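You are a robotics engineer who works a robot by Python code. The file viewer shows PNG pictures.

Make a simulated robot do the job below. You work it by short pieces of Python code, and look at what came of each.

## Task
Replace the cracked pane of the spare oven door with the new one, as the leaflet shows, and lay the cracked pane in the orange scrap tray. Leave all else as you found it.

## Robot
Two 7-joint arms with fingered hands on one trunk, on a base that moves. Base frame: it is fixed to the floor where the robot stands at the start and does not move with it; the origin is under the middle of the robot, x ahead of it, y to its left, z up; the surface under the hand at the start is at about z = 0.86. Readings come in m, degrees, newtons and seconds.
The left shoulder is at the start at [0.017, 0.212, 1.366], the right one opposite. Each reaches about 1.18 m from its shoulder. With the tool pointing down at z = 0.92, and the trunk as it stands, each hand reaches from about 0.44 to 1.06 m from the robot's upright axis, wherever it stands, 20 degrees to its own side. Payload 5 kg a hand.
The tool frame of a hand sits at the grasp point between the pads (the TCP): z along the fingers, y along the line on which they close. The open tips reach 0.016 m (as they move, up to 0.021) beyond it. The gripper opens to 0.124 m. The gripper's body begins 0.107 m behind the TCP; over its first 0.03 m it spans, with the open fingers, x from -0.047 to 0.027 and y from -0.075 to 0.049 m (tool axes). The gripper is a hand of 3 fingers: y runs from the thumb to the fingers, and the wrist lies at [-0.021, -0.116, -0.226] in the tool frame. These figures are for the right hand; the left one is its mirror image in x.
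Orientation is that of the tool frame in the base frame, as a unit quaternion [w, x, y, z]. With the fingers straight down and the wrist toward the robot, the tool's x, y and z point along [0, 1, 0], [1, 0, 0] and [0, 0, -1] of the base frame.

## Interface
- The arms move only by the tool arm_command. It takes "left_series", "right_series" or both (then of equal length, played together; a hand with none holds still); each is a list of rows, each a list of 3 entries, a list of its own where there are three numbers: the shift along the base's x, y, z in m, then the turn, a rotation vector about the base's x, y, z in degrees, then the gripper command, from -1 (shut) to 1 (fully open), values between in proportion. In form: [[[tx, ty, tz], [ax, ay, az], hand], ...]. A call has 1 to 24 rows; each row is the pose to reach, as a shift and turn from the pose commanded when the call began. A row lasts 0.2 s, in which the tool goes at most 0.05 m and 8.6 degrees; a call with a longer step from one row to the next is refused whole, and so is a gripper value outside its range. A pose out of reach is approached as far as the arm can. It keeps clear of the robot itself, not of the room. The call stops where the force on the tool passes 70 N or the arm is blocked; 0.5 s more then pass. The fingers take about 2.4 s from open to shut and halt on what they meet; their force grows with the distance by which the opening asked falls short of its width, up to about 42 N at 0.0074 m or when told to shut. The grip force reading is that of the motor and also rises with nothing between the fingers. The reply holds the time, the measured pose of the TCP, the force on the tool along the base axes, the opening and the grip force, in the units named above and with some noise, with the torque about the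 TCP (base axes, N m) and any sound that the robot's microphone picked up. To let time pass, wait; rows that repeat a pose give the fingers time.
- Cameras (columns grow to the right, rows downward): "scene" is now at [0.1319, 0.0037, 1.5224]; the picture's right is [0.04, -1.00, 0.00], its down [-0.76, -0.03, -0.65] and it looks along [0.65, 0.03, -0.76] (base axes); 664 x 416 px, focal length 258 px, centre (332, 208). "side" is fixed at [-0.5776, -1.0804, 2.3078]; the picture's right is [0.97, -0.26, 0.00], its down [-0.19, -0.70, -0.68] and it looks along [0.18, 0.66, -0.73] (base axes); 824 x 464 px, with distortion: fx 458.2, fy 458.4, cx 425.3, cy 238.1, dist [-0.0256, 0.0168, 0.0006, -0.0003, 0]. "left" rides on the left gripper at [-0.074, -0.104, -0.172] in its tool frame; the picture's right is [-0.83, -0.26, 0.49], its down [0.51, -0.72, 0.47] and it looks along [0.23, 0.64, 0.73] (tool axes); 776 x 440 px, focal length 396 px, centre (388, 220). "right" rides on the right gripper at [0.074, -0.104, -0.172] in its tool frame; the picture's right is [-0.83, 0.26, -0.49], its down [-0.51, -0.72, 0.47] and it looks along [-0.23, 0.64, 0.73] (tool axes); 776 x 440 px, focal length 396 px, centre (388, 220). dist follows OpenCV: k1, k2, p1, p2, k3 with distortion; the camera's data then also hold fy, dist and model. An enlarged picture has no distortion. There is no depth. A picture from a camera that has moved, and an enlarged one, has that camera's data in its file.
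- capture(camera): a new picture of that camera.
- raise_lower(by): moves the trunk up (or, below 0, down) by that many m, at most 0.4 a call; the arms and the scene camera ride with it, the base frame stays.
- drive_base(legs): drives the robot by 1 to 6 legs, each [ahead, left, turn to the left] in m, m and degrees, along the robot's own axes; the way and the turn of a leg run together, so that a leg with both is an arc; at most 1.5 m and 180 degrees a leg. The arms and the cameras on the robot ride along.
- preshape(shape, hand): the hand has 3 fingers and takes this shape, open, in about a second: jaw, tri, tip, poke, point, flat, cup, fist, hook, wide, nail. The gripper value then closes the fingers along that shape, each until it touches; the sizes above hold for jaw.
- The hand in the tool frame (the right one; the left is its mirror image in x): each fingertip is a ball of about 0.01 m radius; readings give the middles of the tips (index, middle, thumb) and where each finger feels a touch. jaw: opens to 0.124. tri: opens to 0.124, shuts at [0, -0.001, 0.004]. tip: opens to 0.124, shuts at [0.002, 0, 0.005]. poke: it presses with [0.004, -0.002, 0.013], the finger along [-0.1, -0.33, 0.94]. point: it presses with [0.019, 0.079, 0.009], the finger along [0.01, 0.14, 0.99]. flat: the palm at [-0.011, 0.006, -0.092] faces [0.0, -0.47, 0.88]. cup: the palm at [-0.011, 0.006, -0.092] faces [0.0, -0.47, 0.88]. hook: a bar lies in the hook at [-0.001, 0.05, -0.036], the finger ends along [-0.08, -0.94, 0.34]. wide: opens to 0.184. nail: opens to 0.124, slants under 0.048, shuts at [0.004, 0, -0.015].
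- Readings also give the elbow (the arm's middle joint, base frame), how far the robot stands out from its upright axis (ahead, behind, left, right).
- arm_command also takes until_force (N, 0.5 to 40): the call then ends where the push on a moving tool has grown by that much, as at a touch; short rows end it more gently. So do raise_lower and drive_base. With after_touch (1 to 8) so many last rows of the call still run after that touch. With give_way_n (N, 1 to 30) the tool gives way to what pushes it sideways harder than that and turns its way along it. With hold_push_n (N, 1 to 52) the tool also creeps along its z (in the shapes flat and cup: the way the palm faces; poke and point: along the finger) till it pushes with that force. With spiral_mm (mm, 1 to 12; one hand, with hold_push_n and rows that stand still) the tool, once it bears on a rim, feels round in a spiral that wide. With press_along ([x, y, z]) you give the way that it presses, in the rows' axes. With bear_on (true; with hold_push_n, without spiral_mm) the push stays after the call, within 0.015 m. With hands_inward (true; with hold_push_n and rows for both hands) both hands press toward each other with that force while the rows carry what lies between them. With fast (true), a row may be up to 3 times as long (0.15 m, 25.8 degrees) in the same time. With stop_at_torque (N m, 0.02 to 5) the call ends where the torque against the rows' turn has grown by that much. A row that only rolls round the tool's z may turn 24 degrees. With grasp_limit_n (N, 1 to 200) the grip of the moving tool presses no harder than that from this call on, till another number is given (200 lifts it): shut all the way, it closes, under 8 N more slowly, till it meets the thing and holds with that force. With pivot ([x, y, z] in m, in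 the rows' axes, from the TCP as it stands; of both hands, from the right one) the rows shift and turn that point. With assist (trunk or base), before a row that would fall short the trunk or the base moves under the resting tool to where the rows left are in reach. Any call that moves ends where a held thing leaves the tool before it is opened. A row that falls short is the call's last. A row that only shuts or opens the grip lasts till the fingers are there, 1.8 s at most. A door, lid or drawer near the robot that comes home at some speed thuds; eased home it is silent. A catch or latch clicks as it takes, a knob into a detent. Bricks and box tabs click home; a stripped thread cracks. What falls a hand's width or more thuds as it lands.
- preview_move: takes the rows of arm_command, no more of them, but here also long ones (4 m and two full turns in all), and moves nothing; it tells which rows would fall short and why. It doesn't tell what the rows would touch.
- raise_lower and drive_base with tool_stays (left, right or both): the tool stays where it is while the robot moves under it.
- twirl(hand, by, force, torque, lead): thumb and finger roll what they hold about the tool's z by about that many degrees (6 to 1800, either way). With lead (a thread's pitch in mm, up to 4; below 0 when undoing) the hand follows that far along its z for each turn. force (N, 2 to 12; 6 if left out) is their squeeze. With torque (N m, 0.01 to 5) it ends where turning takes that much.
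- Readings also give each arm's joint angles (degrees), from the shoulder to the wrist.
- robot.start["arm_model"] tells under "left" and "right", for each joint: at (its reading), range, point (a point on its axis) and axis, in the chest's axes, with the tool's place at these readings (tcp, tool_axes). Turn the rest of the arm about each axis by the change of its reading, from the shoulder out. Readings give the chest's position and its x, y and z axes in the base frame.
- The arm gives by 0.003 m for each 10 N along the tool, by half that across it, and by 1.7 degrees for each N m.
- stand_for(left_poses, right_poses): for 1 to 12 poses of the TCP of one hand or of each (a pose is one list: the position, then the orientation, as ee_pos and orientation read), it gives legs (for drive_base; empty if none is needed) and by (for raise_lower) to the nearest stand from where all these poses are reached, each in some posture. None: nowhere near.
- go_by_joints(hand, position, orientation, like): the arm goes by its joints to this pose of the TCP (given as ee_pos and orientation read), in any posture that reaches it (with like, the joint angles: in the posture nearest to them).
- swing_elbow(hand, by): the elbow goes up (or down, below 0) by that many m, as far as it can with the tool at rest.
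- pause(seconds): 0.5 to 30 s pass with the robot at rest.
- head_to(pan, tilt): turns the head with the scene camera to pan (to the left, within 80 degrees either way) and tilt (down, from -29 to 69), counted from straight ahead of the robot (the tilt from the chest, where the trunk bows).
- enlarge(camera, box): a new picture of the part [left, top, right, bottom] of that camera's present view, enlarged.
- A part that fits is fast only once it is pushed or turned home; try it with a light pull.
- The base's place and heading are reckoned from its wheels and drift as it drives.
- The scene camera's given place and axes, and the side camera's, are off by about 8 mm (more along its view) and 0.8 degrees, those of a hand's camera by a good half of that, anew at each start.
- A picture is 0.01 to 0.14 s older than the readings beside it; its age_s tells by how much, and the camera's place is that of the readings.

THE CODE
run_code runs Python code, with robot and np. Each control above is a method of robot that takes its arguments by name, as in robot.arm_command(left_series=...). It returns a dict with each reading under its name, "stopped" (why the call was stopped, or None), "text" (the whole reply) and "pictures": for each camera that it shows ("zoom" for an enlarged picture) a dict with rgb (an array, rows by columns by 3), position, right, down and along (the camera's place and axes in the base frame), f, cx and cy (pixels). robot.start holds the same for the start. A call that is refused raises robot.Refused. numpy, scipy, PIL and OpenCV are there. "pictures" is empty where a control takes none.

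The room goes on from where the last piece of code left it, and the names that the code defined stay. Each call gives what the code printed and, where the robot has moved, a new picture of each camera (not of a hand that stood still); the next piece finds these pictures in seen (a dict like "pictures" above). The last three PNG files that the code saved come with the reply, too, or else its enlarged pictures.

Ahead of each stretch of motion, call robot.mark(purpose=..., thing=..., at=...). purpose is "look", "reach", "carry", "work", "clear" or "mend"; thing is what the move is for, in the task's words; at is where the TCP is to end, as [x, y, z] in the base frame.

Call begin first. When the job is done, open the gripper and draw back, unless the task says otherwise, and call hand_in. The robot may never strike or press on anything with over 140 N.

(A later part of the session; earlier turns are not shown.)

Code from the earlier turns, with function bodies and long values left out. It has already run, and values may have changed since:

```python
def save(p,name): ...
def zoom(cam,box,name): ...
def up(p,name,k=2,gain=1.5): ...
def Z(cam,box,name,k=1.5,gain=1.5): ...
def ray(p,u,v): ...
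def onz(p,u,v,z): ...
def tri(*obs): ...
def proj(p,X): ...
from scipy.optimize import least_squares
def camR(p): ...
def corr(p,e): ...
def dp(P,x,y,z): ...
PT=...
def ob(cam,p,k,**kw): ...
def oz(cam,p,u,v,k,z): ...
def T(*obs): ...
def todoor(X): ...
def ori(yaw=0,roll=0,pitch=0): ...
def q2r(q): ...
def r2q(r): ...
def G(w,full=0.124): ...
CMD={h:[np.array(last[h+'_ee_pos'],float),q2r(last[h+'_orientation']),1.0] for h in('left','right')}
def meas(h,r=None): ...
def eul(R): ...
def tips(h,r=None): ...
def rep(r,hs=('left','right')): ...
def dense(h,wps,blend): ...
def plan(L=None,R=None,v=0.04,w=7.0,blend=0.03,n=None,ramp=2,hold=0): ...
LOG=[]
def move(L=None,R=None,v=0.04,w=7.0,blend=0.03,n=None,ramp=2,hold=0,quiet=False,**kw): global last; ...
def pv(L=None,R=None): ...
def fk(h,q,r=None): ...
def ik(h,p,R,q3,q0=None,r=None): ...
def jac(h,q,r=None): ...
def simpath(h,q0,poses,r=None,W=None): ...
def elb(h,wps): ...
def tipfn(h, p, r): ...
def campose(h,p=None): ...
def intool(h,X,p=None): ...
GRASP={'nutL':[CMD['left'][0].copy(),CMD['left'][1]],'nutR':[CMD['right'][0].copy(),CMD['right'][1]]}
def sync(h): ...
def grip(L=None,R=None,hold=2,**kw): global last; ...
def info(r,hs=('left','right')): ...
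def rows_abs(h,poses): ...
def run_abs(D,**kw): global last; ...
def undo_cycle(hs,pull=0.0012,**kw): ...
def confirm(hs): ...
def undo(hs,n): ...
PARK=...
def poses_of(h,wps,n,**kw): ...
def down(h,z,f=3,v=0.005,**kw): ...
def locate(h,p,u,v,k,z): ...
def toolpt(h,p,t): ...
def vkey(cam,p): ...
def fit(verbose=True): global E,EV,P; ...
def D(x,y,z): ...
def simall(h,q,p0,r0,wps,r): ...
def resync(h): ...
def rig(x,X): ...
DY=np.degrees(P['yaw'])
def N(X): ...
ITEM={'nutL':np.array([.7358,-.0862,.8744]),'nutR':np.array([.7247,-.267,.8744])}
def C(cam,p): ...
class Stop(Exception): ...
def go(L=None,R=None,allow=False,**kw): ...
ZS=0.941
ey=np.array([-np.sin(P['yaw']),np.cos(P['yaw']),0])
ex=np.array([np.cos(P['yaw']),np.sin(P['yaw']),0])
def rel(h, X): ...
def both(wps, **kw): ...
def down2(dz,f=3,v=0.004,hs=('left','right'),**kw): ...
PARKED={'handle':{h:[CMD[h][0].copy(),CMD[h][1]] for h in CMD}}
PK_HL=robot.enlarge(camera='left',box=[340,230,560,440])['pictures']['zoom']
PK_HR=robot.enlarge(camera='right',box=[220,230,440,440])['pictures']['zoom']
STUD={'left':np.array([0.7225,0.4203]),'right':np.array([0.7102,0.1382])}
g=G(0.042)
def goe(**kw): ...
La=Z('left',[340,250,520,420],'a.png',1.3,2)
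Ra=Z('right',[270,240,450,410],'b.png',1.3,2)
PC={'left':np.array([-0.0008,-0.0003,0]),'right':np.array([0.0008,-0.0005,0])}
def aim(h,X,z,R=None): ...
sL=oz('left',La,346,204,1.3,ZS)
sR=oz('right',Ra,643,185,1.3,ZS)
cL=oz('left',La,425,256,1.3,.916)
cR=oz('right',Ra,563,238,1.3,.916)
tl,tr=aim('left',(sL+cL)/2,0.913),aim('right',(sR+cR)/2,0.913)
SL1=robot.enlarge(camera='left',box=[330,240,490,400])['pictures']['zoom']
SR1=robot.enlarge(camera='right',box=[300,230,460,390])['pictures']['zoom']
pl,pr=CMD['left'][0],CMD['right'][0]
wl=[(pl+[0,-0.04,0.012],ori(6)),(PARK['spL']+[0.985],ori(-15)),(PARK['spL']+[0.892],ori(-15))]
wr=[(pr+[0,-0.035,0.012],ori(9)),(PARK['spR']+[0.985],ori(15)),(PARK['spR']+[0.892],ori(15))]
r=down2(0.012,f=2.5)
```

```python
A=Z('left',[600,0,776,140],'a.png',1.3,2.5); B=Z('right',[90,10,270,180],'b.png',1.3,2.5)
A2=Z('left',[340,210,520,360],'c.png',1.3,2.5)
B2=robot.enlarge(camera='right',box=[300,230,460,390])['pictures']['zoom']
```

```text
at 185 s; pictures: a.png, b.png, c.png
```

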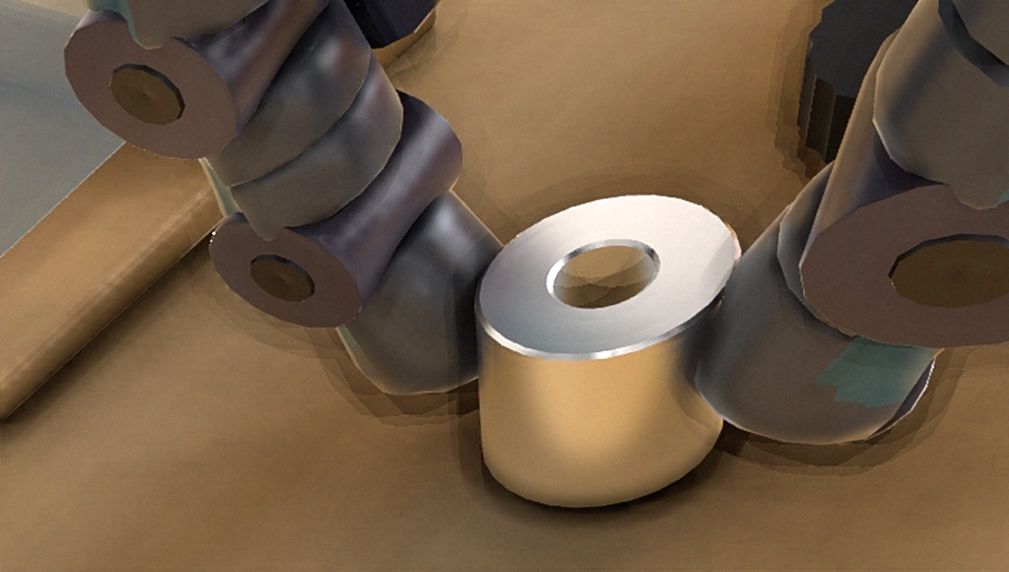

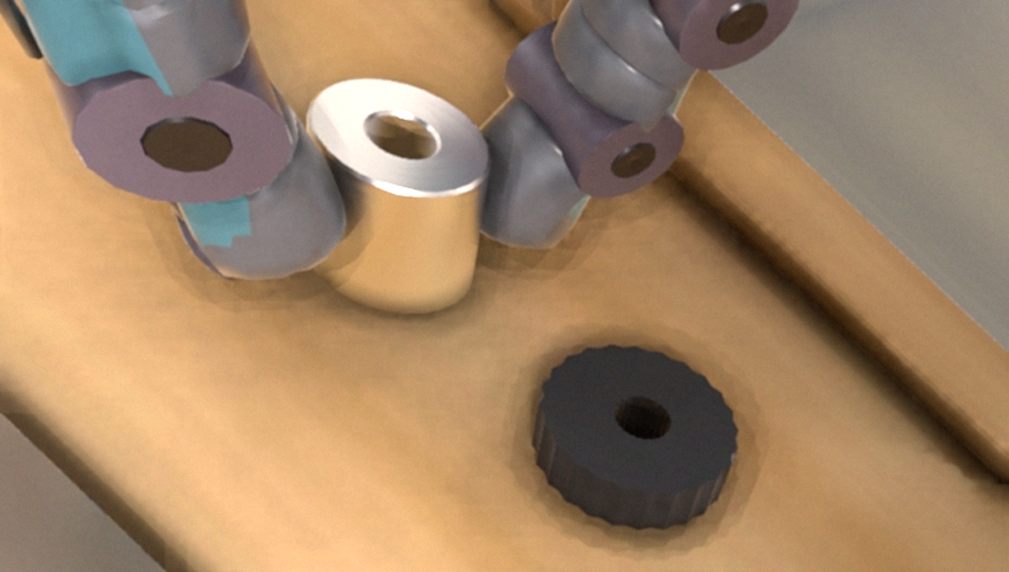

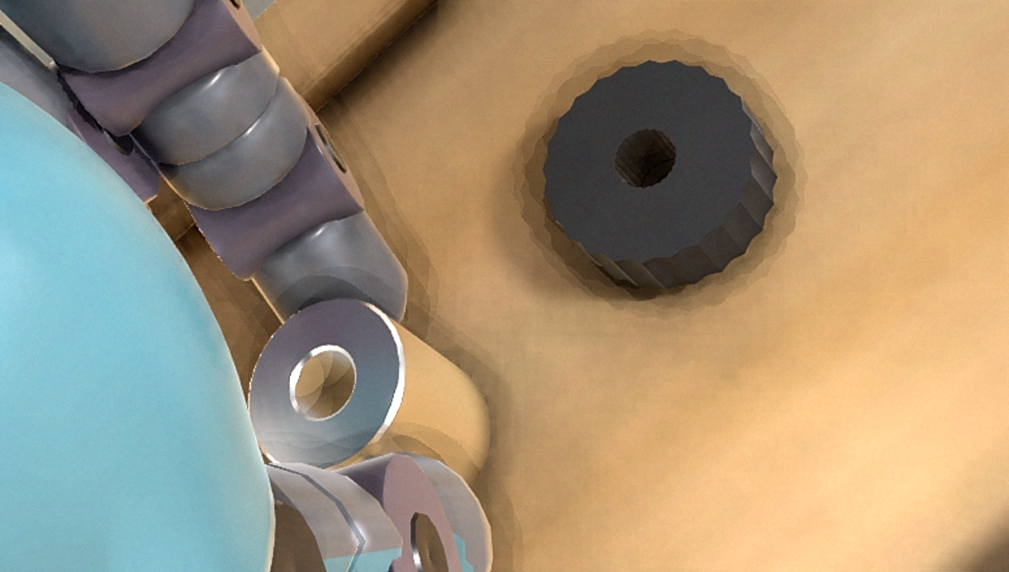

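```python
print('spL top',T(('left',A2,323,382,1.3),('right',B,401,135,1.3)),'nutL top',T(('left',A2,645,158,1.3),('right',B,642,417,1.3)),'spR top',T(('left',A,603,274,1.3),('right',B2,430,177,1)))
# height of the right spacer from its side view
top=T(('left',A,603,274,1.3),('right',B2,430,177,1))[0]; pc=C('left',A); 
for hh in (0.022,0.024,0.026,0.028):
    pts=np.array([proj(pc,top+[0.012*np.cos(a),0.012*np.sin(a),-hh])*1.3 for a in np.linspace(0,6.28,60)]); print(hh,pts[:,1].max())
r=down2(0.005,f=2.5,v=0.002)
```

```text
spL top (array([ 0.7383, -0.033 ,  0.8813]), [0.0002, 0.0002]) nutL top (array([ 0.7375, -0.0853,  0.87  ]), [0.0001, 0.0001]) spR top (array([ 0.726 , -0.2123,  0.8843]), [0.0002, 0.0002])
0.022 489.0178048182059
0.024 499.77892761557973
0.026 510.37971167008317
0.028 520.8237140086923
down: stopped in row 3 (right hand): the force on the tool changed by as much as 
  left [ 0.7348 -0.0329  0.8794] [-15.12   0.04   0.1 ] F [0.3, -0.2, 0.7] T [-0.03, 0.02, 0.04] w 0.0197 gf 9.8 idx [-0.0026  0.0181  0.0055] th [-0.0012 -0.0195  0.0026] elb [0.23 0.14 0.96]
  right [ 0.7262 -0.2145  0.8799] [15.   -0.   -0.03] F [0.3, -0.6, 0.3] T [0.02, -0.01, -0.01] w 0.0192 gf 9.9 idx [0.0025 0.0175 0.0052] th [ 0.     -0.0205  0.0029] elb [ 0.39 -0.63  1.18]
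   > left_touch: [[-0.0029, 0.0104, 0.0048], -, [0.0003, -0.0108, 0.0029]]
   > right_touch: [[0.0008, 0.0108, 0.0041], -, [0.0018, -0.0117, 0.0034]]
at 186 s; pictures: scene, side
```

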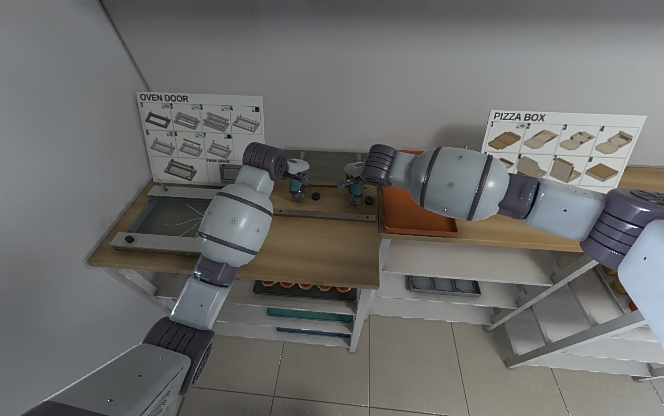

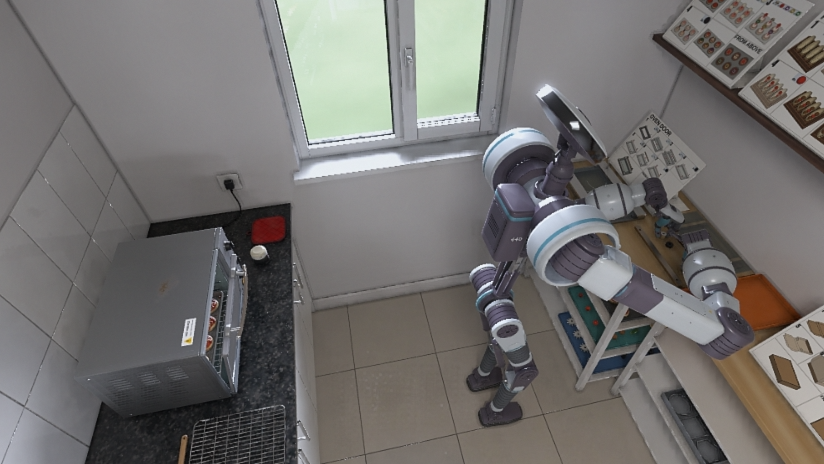

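```python
PARKED['sp']={h:[CMD[h][0].copy(),CMD[h][1]] for h in CMD}
robot.mark(purpose='clear',thing='the two spacers',at=CMD['right'][0].tolist())
r=grip(G(0.038),G(0.038),hold=0); info(r)
PK_SL=Z('left',[330,240,490,400],'c.png',0.8,2); PK_SR=Z('right',[300,230,460,390],'d.png',0.8,2)
cL,cR=PT['capL'](P),PT['capR'](P); print(cL,cR)
pl,pr=CMD['left'][0],CMD['right'][0]; g=G(0.038)
wl=[(pl+[0,0,0.075],ori(-15),g),([0.60,0.12,0.965],ori(-5),g),(np.r_[cL[:2],0.965],ori(12),g),(np.r_[cL[:2],0.928],ori(12),g)]
wr=[(pr+[0,0,0.075],ori(15),g),([0.59,-0.1,0.965],ori(14),g),(np.r_[cR[:2],0.965],ori(12),g),(np.r_[cR[:2],0.928],ori(12),g)]
elb('left',wl)
robot.mark(purpose='reach',thing='the two black caps',at=np.r_[cR[:2],0.908].tolist())
r=goe(L=wl,R=wr,v=[0.035,0.045,0.045,0.025],blend=[0.035,0.06,0.025]); print(r['stands out'])
La=Z('left',[340,250,520,420],'a.png',1.3,2)
Ra=Z('right',[270,240,450,410],'b.png',1.3,2)
```

```text
left [ 0.7351 -0.0329  0.8795] [-15.12   0.05   0.09] F [-0.03, -0.09, 0.04] T [0.01, 0.0, 0.0] w 0.0387 gf 0.2 idx [-0.0007  0.0293  0.0056] th [ 0.0008 -0.0298  0.0029] elb [0.23 0.14 0.96]
  right [ 0.7257 -0.2139  0.8801] [14.97  0.08 -0.03] F [0.04, -0.31, 0.55] T [0.02, 0.02, -0.01] w 0.0389 gf 0.0 idx [0.     0.0288 0.0049] th [ 0.0001 -0.0301  0.0022] elb [ 0.39 -0.63  1.18]
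[0.5204 0.4278 0.9019] [0.5081 0.1479 0.9019]
   left [ 35.  14. -16.  99.  19. -82.   4.] elbow [0.244 0.14  0.96 ] wrist [0.629 0.017 1.142]
   left [ 37.  15. -15. 101.  20. -86.   5.] elbow [0.259 0.141 0.969] wrist [0.629 0.017 1.18 ]
   left [ 29.  20.  -9. 112.  22. -89.   7.] elbow [0.195 0.19  0.953] wrist [0.557 0.084 1.185]
   left [ 20.  25.   0. 121.  25. -91.   9.] elbow [0.125 0.234 0.947] wrist [0.486 0.151 1.191]
   left [ 11.  31.  16. 119.  32. -87.   6.] elbow [0.062 0.288 0.965] wrist [0.443 0.288 1.191]
   left [  6.  35.  31. 111.  38. -84.   0.] elbow [0.022 0.323 0.988] wrist [0.403 0.425 1.191]
   left [  5.  35.  30. 110.  38. -82.  -0.] elbow [0.017 0.317 0.983] wrist [0.403 0.425 1.172]
   left [  5.  34.  30. 109.  37. -80.  -1.] elbow [0.012 0.31  0.978] wrist [0.403 0.425 1.154]
  left [0.5204 0.4286 0.9274] [11.79  0.02 -0.08] F [0.3, -0.7, 0.9] T [-0.01, 0.04, -0.01] w 0.0388 gf 0.1 idx [-0.0007  0.0293  0.0056] th [ 0.0005 -0.03    0.0035] elb [0.01 0.3  0.98]
  right [0.5077 0.1479 0.9279] [12.04 -0.22 -0.19] F [-0.6, 0.2, -0.9] T [0.01, -0.02, 0.0] w 0.039 gf 0.1 idx [0.     0.0288 0.0049] th [ 0.0001 -0.0301  0.0022] elb [ 0.43 -0.34  1.14]
[0.58, 0.26, 0.67, 0.28]
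at 192 s; pictures: scene, right, left, side, d.png, a.png, b.png
```

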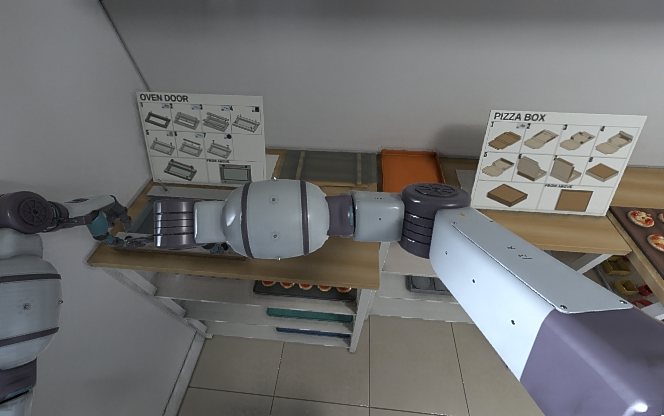

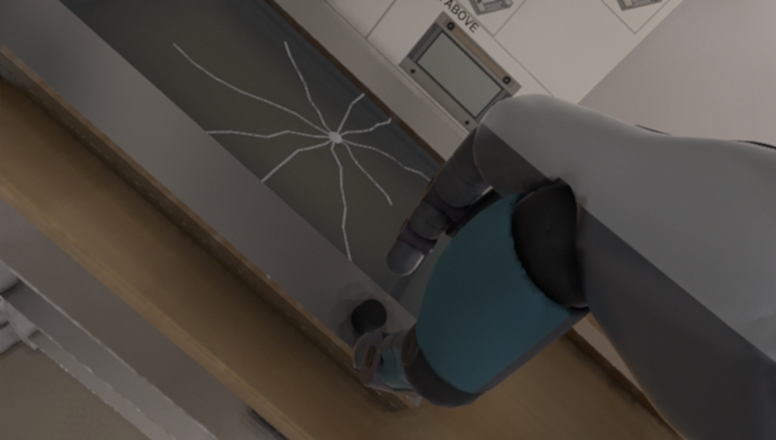

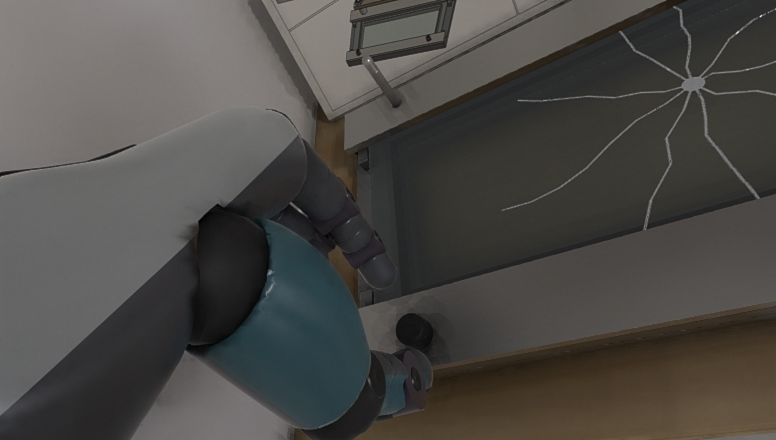

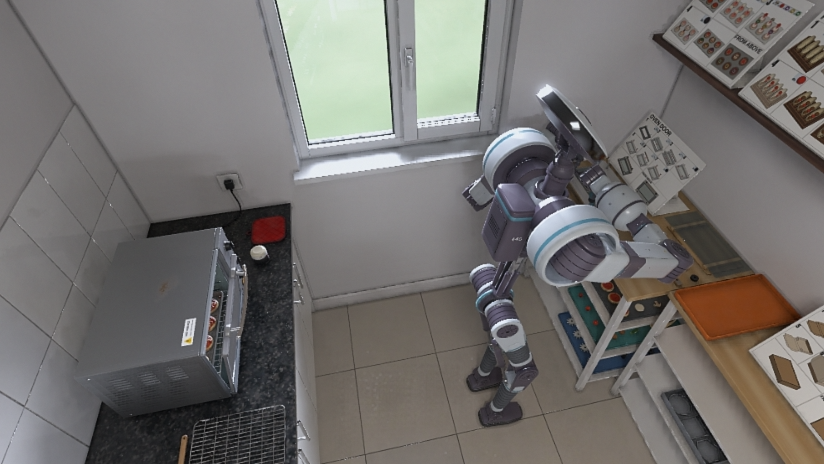

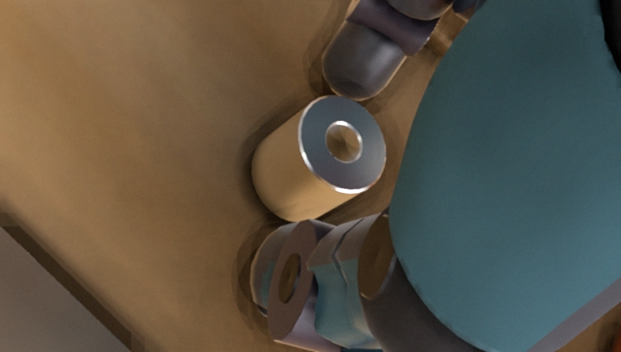

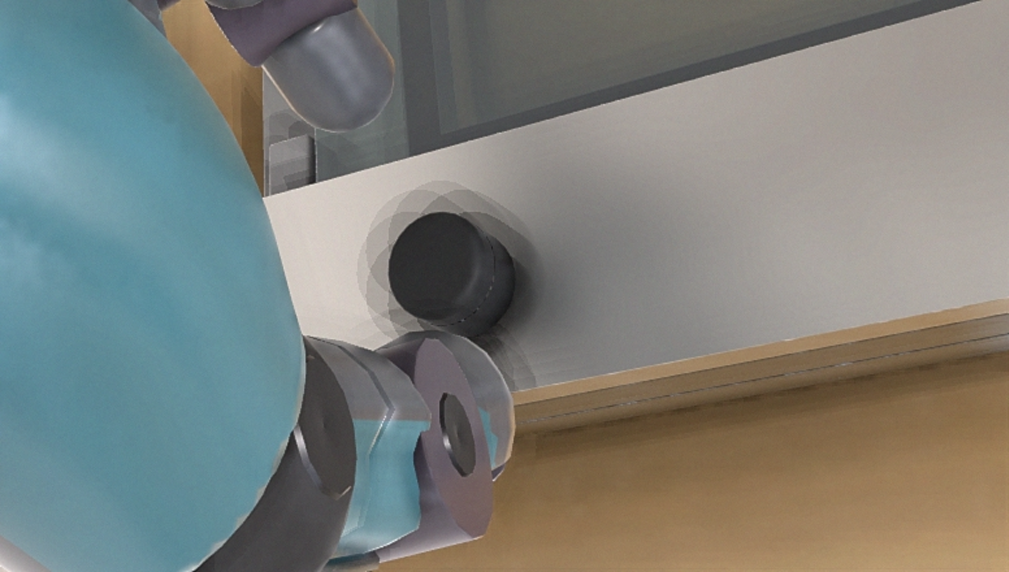

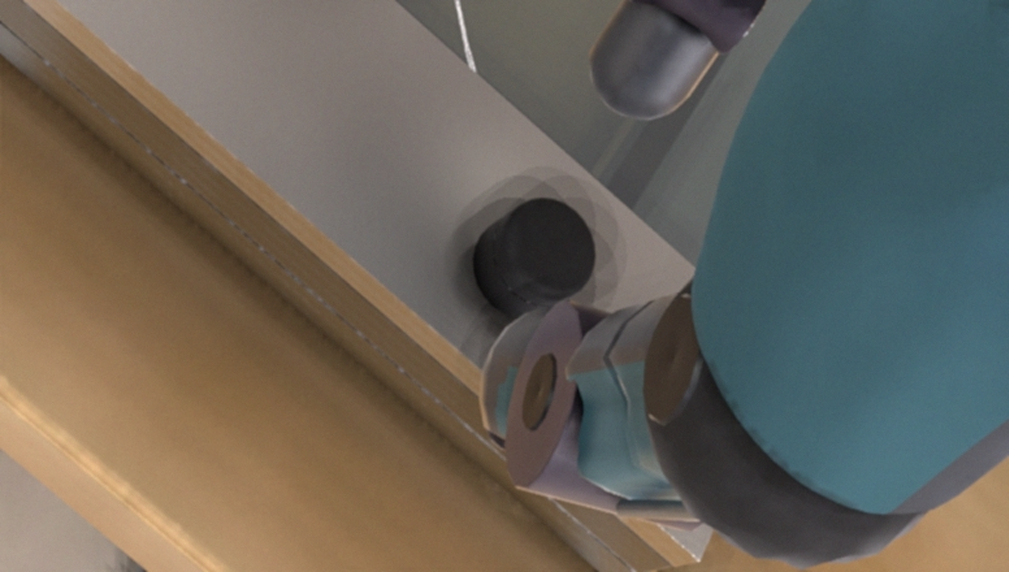

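```python
ITEM['spL']=oz('left',PK_SL,310,195,1,0.885); ITEM['spR']=oz('right',PK_SR,343,142,0.8,0.885)
for z in (0.902,0.905): print(z,oz('left',La,436,264,1.3,z),oz('right',Ra,549,247,1.3,z))
print('dia',np.linalg.norm(oz('left',La,455,213,1.3,.902)-oz('left',La,420,319,1.3,.902)))
cL=oz('left',La,436,264,1.3,0.9035); cR=oz('right',Ra,549,247,1.3,0.9035)
RC=ori(12,0,-3)
tl,tr=aim('left',cL,0.9125),aim('right',cR,0.9125); print(tl,tr)
r=go(L=[(tl,RC,G(0.029))],R=[(tr,RC,G(0.029))],v=0.01)
r=down2(0.01,f=2,v=0.002,hs=('right',)); zr=CMD['right'][0][2]
r=down2(0.01,f=2,v=0.002,hs=('left',)); zl=CMD['left'][0][2]; print(zl,zr)
La=Z('left',[345,265,455,375],'a.png',1,2.5)
Ra=Z('right',[335,255,445,365],'b.png',1,2.5)
```

```text
0.902 [0.5211 0.4287 0.902 ] [0.5082 0.1475 0.902 ]
0.905 [0.5199 0.4274 0.905 ] [0.5064 0.1482 0.905 ]
dia 0.018036906608395974
[0.5206 0.4281 0.9125] [0.5084 0.1472 0.9125]
  left [0.5205 0.4287 0.9128] [11.83  0.13 -2.96] F [-0.1, -0.3, 0.0] T [-0.03, 0.05, -0.03] w 0.0321 gf 0.2 idx [-0.0015  0.0236  0.0048] th [-0.0002 -0.0257  0.0031] elb [-0.    0.29  0.97]
  right [0.5077 0.1469 0.9122] [11.91 -0.16 -2.67] F [0.2, -0.4, -0.3] T [0.05, -0.01, 0.0] w 0.0276 gf 0.0 idx [0.0024 0.0219 0.0055] th [-0.0003 -0.0237  0.0028] elb [ 0.43 -0.34  1.13]
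down: stopped in row 5 (right hand): the force on the tool changed by as much as 
  right [0.5079 0.1467 0.906 ] [11.99 -0.18 -2.61] F [-0.1, -0.1, 0.5] T [0.0, -0.04, -0.01] w 0.0293 gf 0.1 idx [0.0022 0.0238 0.0058] th [-0.0001 -0.0256  0.0038] elb [ 0.43 -0.34  1.13]
   > right_touch: [[0.006, 0.0258, 0.0173], -, -]
down: stopped in row 5 (left hand): the force on the tool changed by as much as w
  left [0.5204 0.4316 0.9064] [11.85  0.14 -2.96] F [-1.9, 0.2, -0.2] T [0.0, 0.02, -0.02] w 0.0274 gf 10.3 idx [-0.003   0.016   0.0029] th [-0.0006 -0.0189  0.0018] elb [-0.    0.29  0.97]
   > left_touch: [[-0.0034, 0.0104, 0.0049], -, [-0.0014, -0.0109, 0.0042]]
0.906440898196574 0.9071761096393216
at 196 s; pictures: scene, right, left, side, a.png, b.png
```

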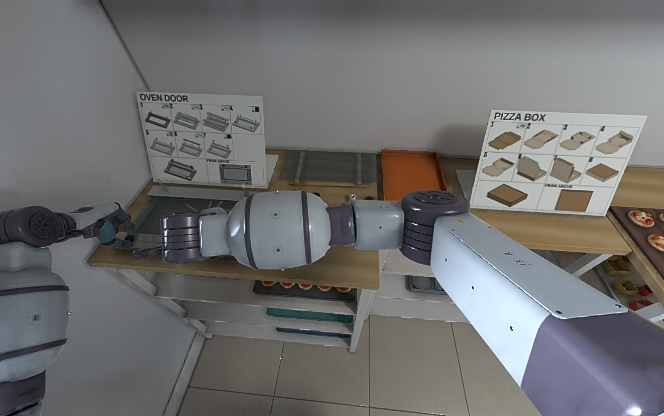

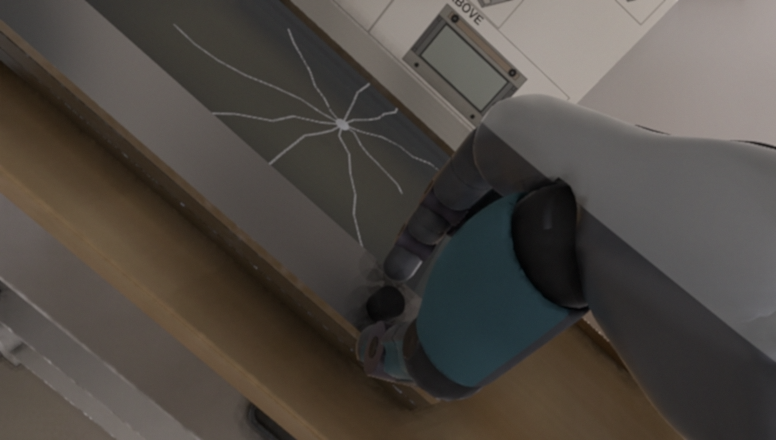

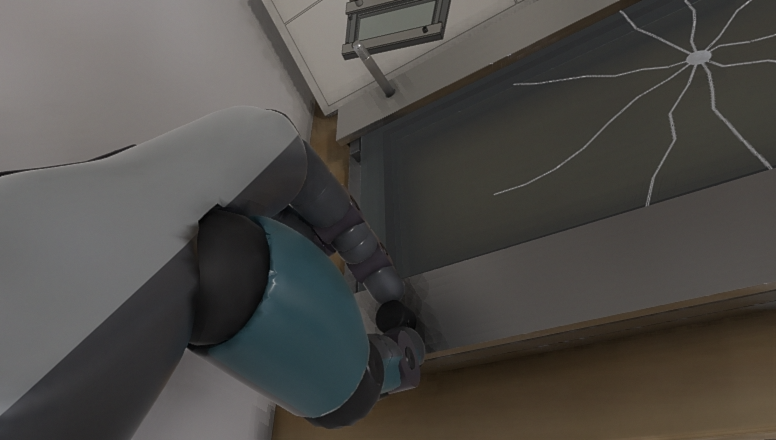

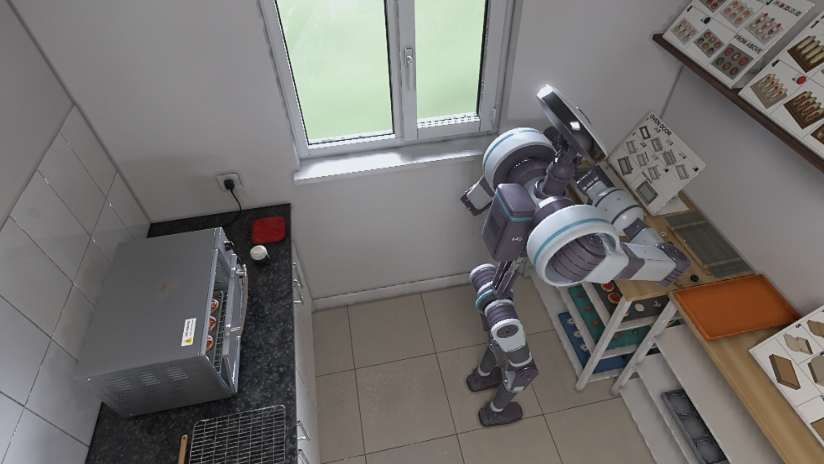

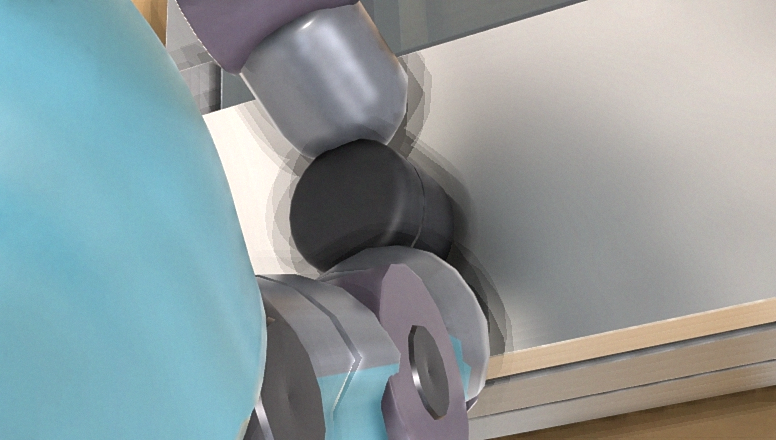

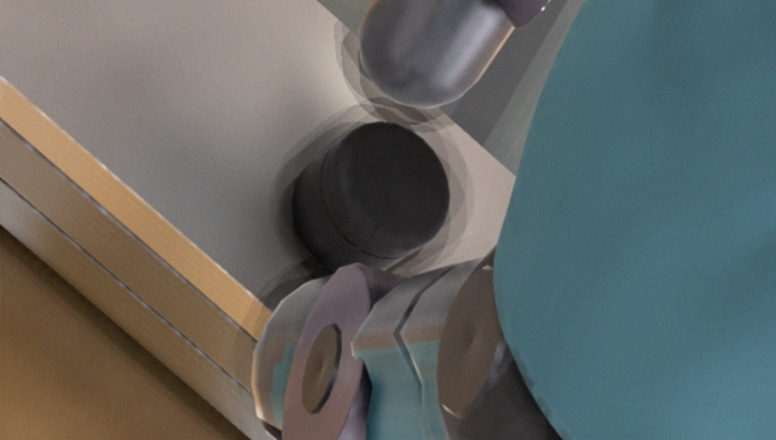

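```python
robot.mark(purpose='work',thing='right black cap',at=(CMD['right'][0]+[0,0,0.02]).tolist())
r=grip(G(0.004),G(0.004),grasp_limit_n=25); info(r)
GRASP['cap']={h:[CMD[h][0].copy(),CMD[h][1]] for h in CMD}
CL0=Z('left',[345,265,455,375],'a.png',1,2.5); CR0=Z('right',[335,255,445,365],'b.png',1,2.5)
p=CMD['right'][0].copy()
r=run_abs({'right':[(p+[0,0,0.002*(i+1)],CMD['right'][1],CMD['right'][2]) for i in range(10)]},until_force=14); info(r)
CR1=Z('right',[300,240,460,400],'c.png',1,2.5)
```

```text
left [0.52   0.4293 0.9064] [11.74  0.03 -2.86] F [-1.14, -0.4, 1.65] T [-0.04, 0.02, 0.03] w 0.0173 gf 23.9 idx [-0.0034  0.0151  0.0041] th [-0.0013 -0.017   0.0024] elb [-0.    0.29  0.97]
  right [0.5036 0.1487 0.9068] [11.98  0.04 -2.43] F [-0.26, 0.39, 1.18] T [0.03, 0.07, 0.0] w 0.0125 gf 25.0 idx [0.0121 0.0081 0.0019] th [-0.0029 -0.0151  0.003 ] elb [ 0.43 -0.34  1.13]
   > left_touch: [[-0.0025, 0.0078, 0.0043], -, [-0.0018, -0.0123, 0.006]]
   > right_touch: [[0.0057, 0.006, 0.0044], -, [-0.0025, -0.0066, 0.0034]]
STOPPED stopped in row 5 (right hand): the held thing left the tool; the commanded pose is now the measured one
  left [0.5204 0.4279 0.907 ] [11.74  0.07 -2.99] F [4.1, -0.9, -1.1] T [0.01, 0.03, -0.01] w 0.017 gf 24.6 idx [-0.0025  0.0147  0.0037] th [ 0.     -0.017   0.0022] elb [0.   0.29 0.96]
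  right [0.5039 0.1503 0.9155] [12.16  0.03 -2.61] F [-8.3, -1.5, 5.8] T [-0.02, 0.04, -0.03] w 0.0034 gf 0.0 idx [0.0049 0.0017 0.0016] th [-0.0028 -0.0144  0.0039] elb [ 0.43 -0.34  1.13]
   > left_touch: [[-0.0025, 0.0089, 0.0032], -, [-0.0015, -0.0104, 0.0039]]
   > right_touch: [[-0.0017, 0.0025, 0.0094], -, -]
   > stopped in row 5 (right hand): the held thing left the tool; the commanded pose is now the measured one
at 199 s; pictures: scene, right, left, side, a.png, b.png, c.png
```

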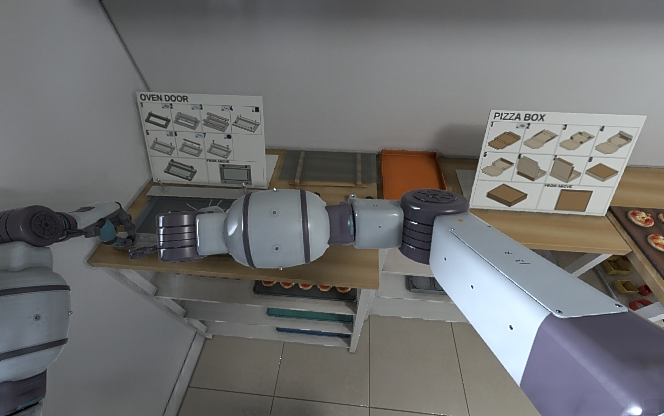

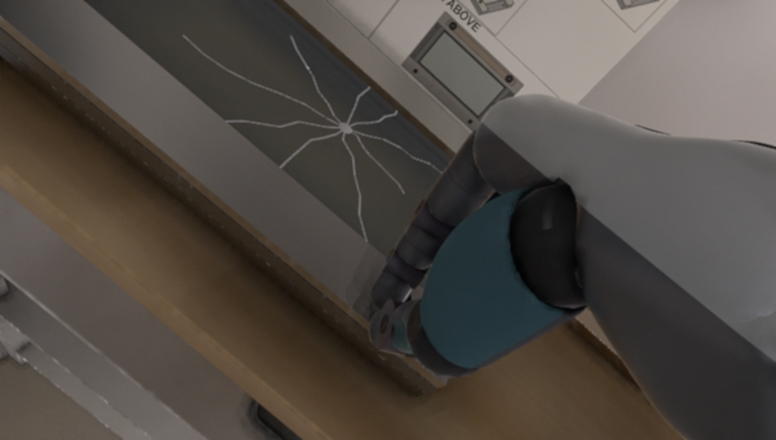

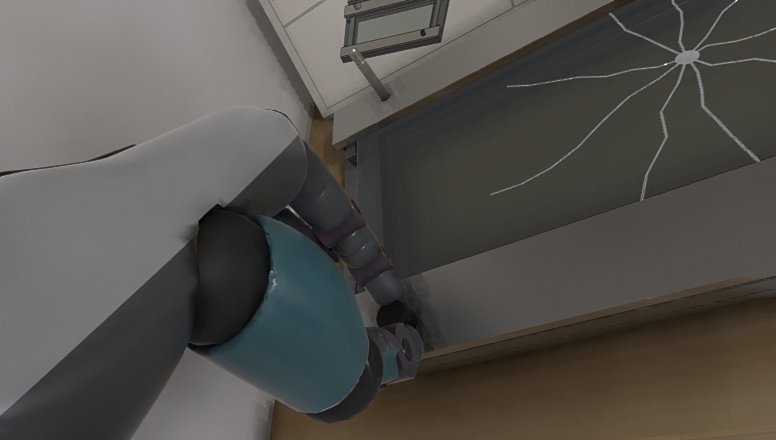

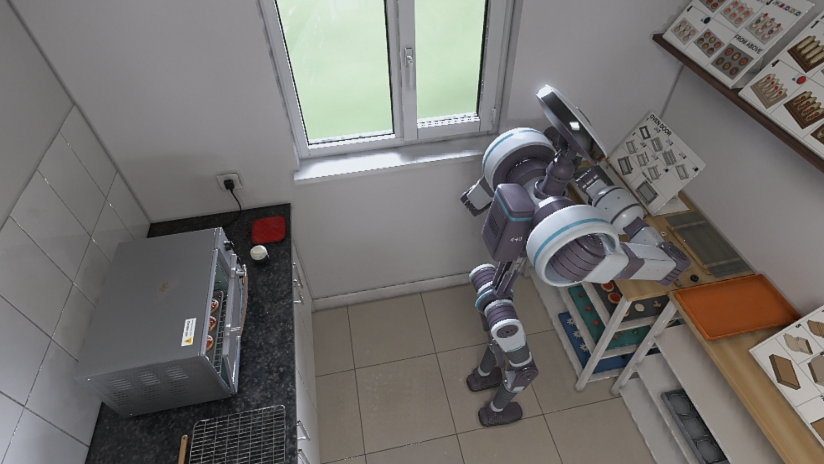

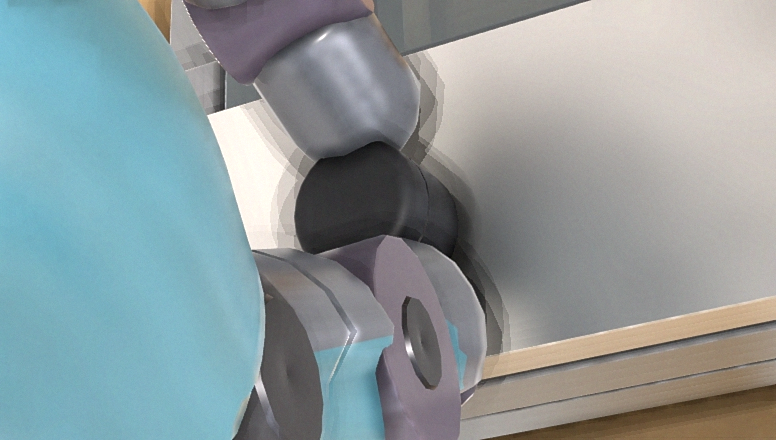

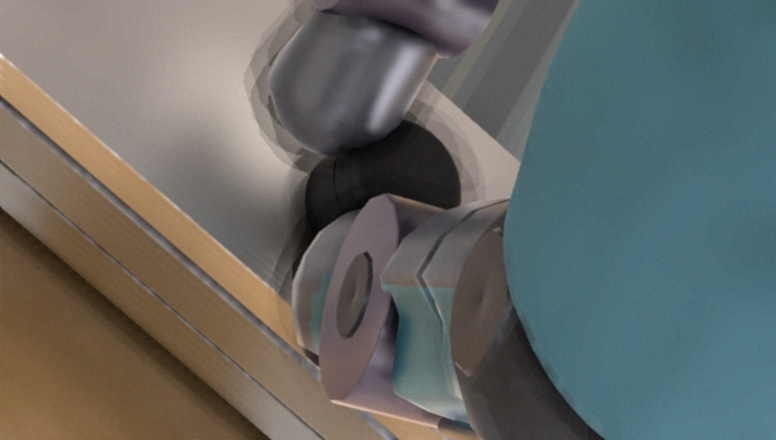

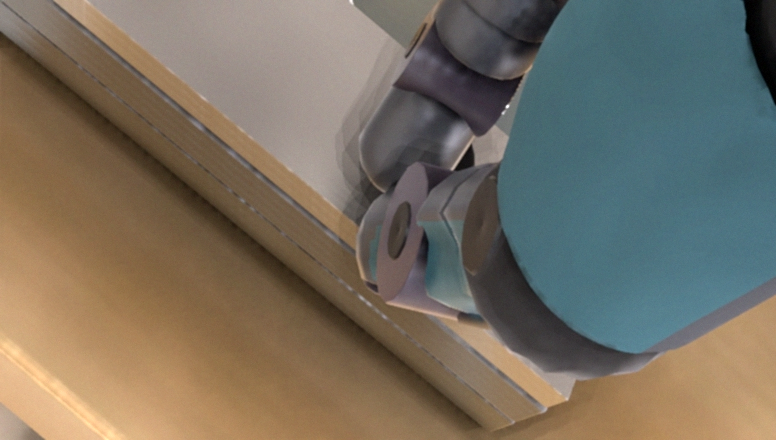

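```python
robot.mark(purpose='mend',thing='right black cap',at=(meas('right')[0]+[0,0,0.003]).tolist())
print(LOG[-2]['text'])
resync('right')
p=CMD['right'][0].copy()
r=run_abs({'right':[(p+[0,0,0.002],RC,G(0.02)),(p+[0.002,-0.001,0.004],RC,G(0.034)),(p+[0.003,-0.002,0.004],RC,G(0.034)),(p+[0.003,-0.002,0.004],RC,G(0.034))]}); info(r)
Ra=Z('right',[300,240,460,400],'a.png',1.3,2.5)
Rb=Z('right',[150,0,450,260],'b.png',1.3,2)
La=Z('left',[320,30,776,260],'c.png',1.6,2)
```

```text
clock: 197.8
left_ee_pos: [0.5192, 0.4296, 0.9081]
left_orientation: [0.016, 0.63, 0.776, 0.02]
left_force: [0.1, -0.9, 2.4]
left_mean force: [-1.14, -0.4, 1.65]
left_wrist_torque: [-0.04, 0.02, 0.03]
left_grip_width: 0.0173
left_gripper_force: 23.9
left_shape: tip
left_fingertips: [[-0.0034, 0.0151, 0.0041], [0.0121, -0.0039, -0.069], [-0.0013, -0.017, 0.0024]]
left_touch: [[-0.0025, 0.0078, 0.0043], -, [-0.0018, -0.0123, 0.006]]
left_joint angles: [3.2, 31.0, 30.8, 108.9, 36.1, -75.4, -3.7]
left_elbow: [-0.0005, 0.2908, 0.9661]
right_ee_pos: [0.5051, 0.1497, 0.9088]
right_orientation: [0.014, 0.628, 0.778, 0.017]
right_force: [-6.4, 8.6, 0.2]
right_mean force: [-0.26, 0.39, 1.18]
right_wrist_torque: [0.03, 0.07, 0.0]
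right_grip_width: 0.0125
right_gripper_force: 25.0
right_shape: tip
right_fingertips: [[0.0121, 0.0081, 0.0019], [-0.0132, -0.0032, -0.0643], [-0.0029, -0.0151, 0.003]]
right_touch: [[0.0057, 0.006, 0.0044], -, [-0.0025, -0.0066, 0.0034]]
right_joint angles: [70.4, -2.4, -93.0, 97.0, 21.0, -89.9, 86.8]
right_elbow: [0.4294, -0.339, 1.1294]
left joints allow a turn about the tool's z of: [190.0, -60.0]
right joints allow a turn about the tool's z of: [90.0, -200.0]
trunk travel left (down, up): [-0.55, 0.013]
robot x, y, heading: [0.0033, -0.1825, -0.0]
stands out: [0.569, 0.26, 0.664, 0.28]
chest position: [-0.0045, -0.181, 1.3712]
chest axes: [[0.9848, -0.0018, -0.1736], [0.0019, 1.0, -0.0001], [0.1736, -0.0003, 0.9848]]
head pan, tilt: [2.5, 49.5]
stops so far: 1
  left [0.5206 0.4281 0.907 ] [11.77  0.09 -2.92] F [-0.2, -1.8, 0.2] T [-0.01, -0.02, 0.02] w 0.017 gf 25.4 idx [-0.0025  0.0147  0.0037] th [ 0.     -0.017   0.0022] elb [0.   0.29 0.96]
  right [0.5092 0.1477 0.9175] [12.17 -0.05 -3.06] F [-0.4, -0.1, 0.3] T [-0.03, 0.01, 0.01] w 0.0348 gf 0.1 idx [0.0013 0.027  0.0053] th [ 0.0001 -0.0283  0.0042] elb [ 0.43 -0.34  1.14]
   > left_touch: [[-0.0025, 0.0099, 0.0037], -, [-0.0016, -0.0107, 0.004]]
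at 201 s; pictures: scene, right, side, a.png, b.png, c.png
```

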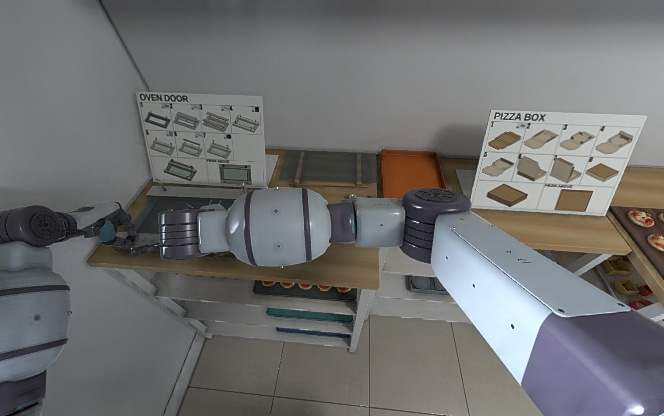

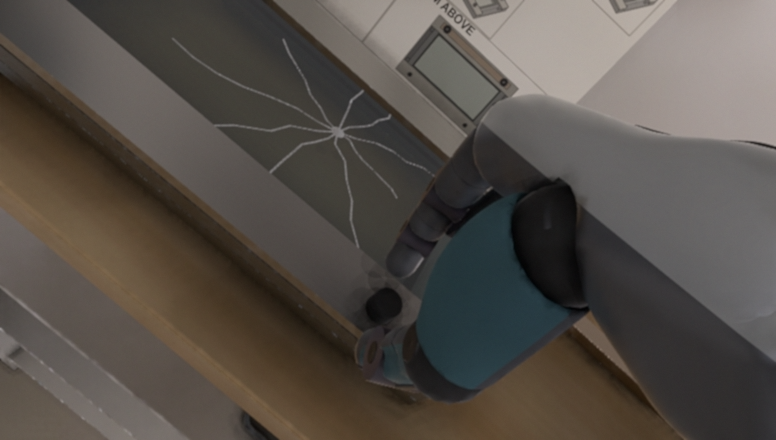

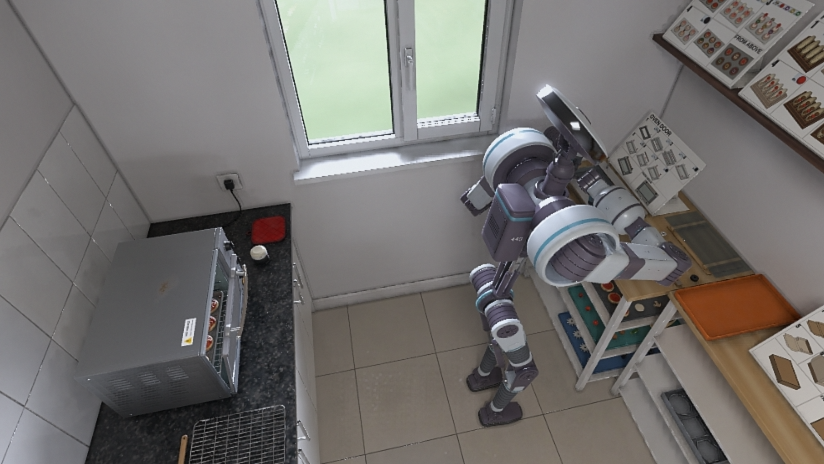

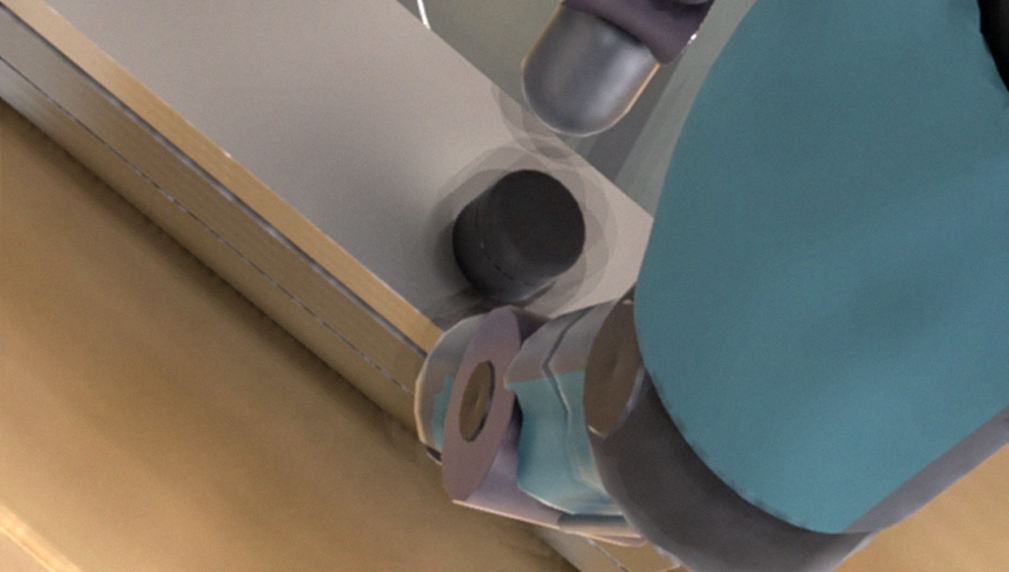

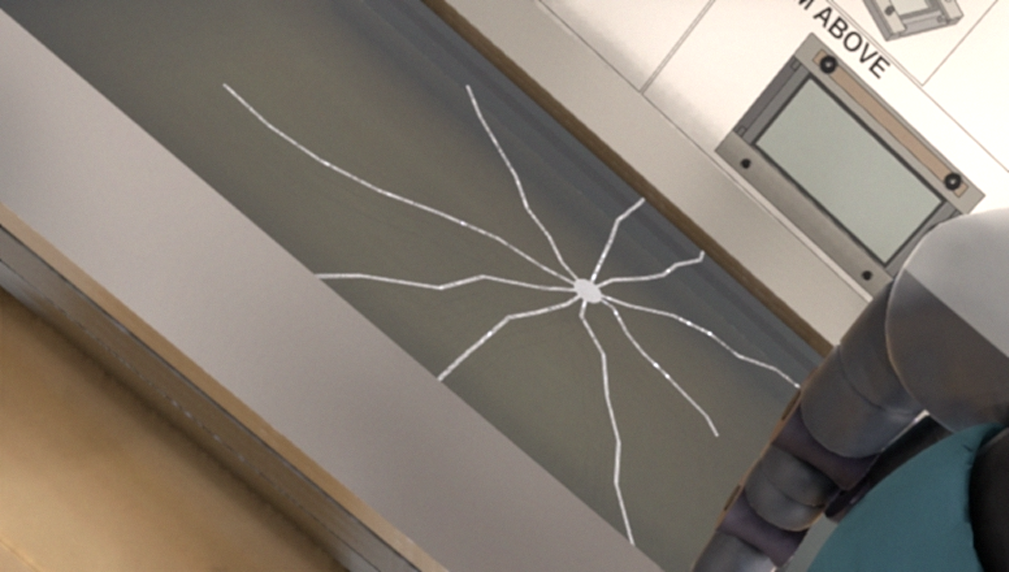

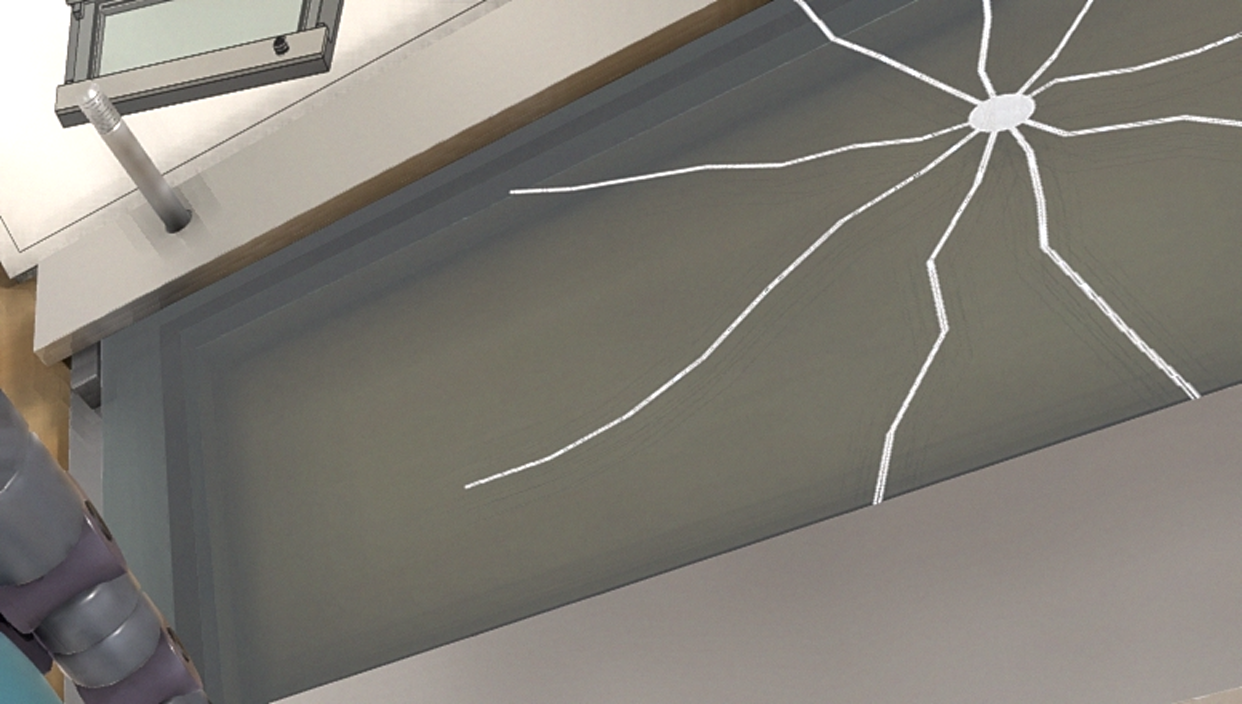

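```python
def repose(obs,apply=True):
    global DY,ex,ey
    old=[];new=[]
    for cam,p,k,d in obs:
        for n,(u,v) in d.items():
            X=PT[n](P); Y=oz(cam,p,u,v,k,X[2]); old.append(X[:2]); new.append(Y[:2]); print(cam,n,((Y-X)[:2]*1000).round(1),end='; ')
    old=np.array(old);new=np.array(new); c=np.array([P['cx'],P['cy']])
    s=least_squares(lambda x:(rig(x,old-c)+c-new).ravel(),[0,0,0]); print('\nshift',s.x[:2]*1000,'deg',np.degrees(s.x[2]),'rms',s.fun.std()*1000)
    if apply:
        P['cx']+=s.x[0];P['cy']+=s.x[1];P['yaw']+=s.x[2]; DY=np.degrees(P['yaw']); ey=np.array([-np.sin(P['yaw']),np.cos(P['yaw']),0]); ex=np.array([np.cos(P['yaw']),np.sin(P['yaw']),0])
repose([('right',Rb,1.3,dict(crack=(588,291),tipA=(223,85),tipB=(468,86),tipD=(717,436))),('right',Ra,1.3,dict(capR=(537,219))),('left',La,1.6,dict(crack=(1001,112),tipA=(465,487),tipB=(510,191),bNL=(35,350),nutL=(89,88)))],apply=False)
print('before',oz('right',CR0,400,178,1,0.9035),oz('right',Ra,537,219,1.3,0.9035),cR)
```

```text
right crack [4.9 1.1]; right tipA [1.2 0.6]; right tipB [3.1 2.6]; right tipD [6.5 1. ]; right capR [ 9.2 -2.3]; left crack [7.4 1.3]; left tipA [3.7 1.6]; left tipB [5.6 3.4]; left bNL [2.2 5.5]; left nutL [2.2 4. ]; 
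shift [5.1792 1.5536] deg 1.3668310101049326 rms 1.0703748478693542
before [0.5049 0.1487 0.9035] [0.516  0.1461 0.9035] [0.5073 0.1479 0.9035]
at 201 s; pictures: none, as the robot has not moved
```

```python
repose([('right',Rb,1.3,dict(crack=(588,291),tipA=(223,85),tipB=(468,86),tipD=(717,436))),('right',Ra,1.3,dict(capR=(537,219))),('left',La,1.6,dict(crack=(1001,112),tipA=(465,487),tipB=(510,191),bNL=(35,350),nutL=(89,88)))])
robot.mark(purpose='work',thing='left black cap',at=(CMD['left'][0]+[0,0,0.02]).tolist())
resync('left'); p=CMD['left'][0].copy()
r=run_abs({'left':[(p+[0,0,0.001*(i+1)],CMD['left'][1],CMD['left'][2]) for i in range(5)]},until_force=11,grasp_limit_n=20); info(r,['left'])
La=Z('left',[345,265,455,375],'a.png',1,2.5)
```

```text
right crack [4.9 1.1]; right tipA [1.2 0.6]; right tipB [3.1 2.6]; right tipD [6.5 1. ]; right capR [ 9.2 -2.3]; left crack [7.4 1.3]; left tipA [3.7 1.6]; left tipB [5.6 3.4]; left bNL [2.2 5.5]; left nutL [2.2 4. ]; 
shift [5.1792 1.5536] deg 1.3668310101049326 rms 1.0703748478693542
  left [0.5211 0.4287 0.9114] [11.76  0.11 -2.97] F [-0.3, 0.1, 0.3] T [-0.02, -0.03, 0.01] w 0.0165 gf 20.2 idx [-0.0043  0.0158  0.0045] th [-0.0009 -0.0167  0.0031] elb [0.   0.29 0.97]
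   > left_touch: [[-0.0035, 0.0076, 0.004], -, [-0.0003, -0.0086, 0.0034]]
   > heard: pop
at 202 s; pictures: scene, left, side, a.png
```

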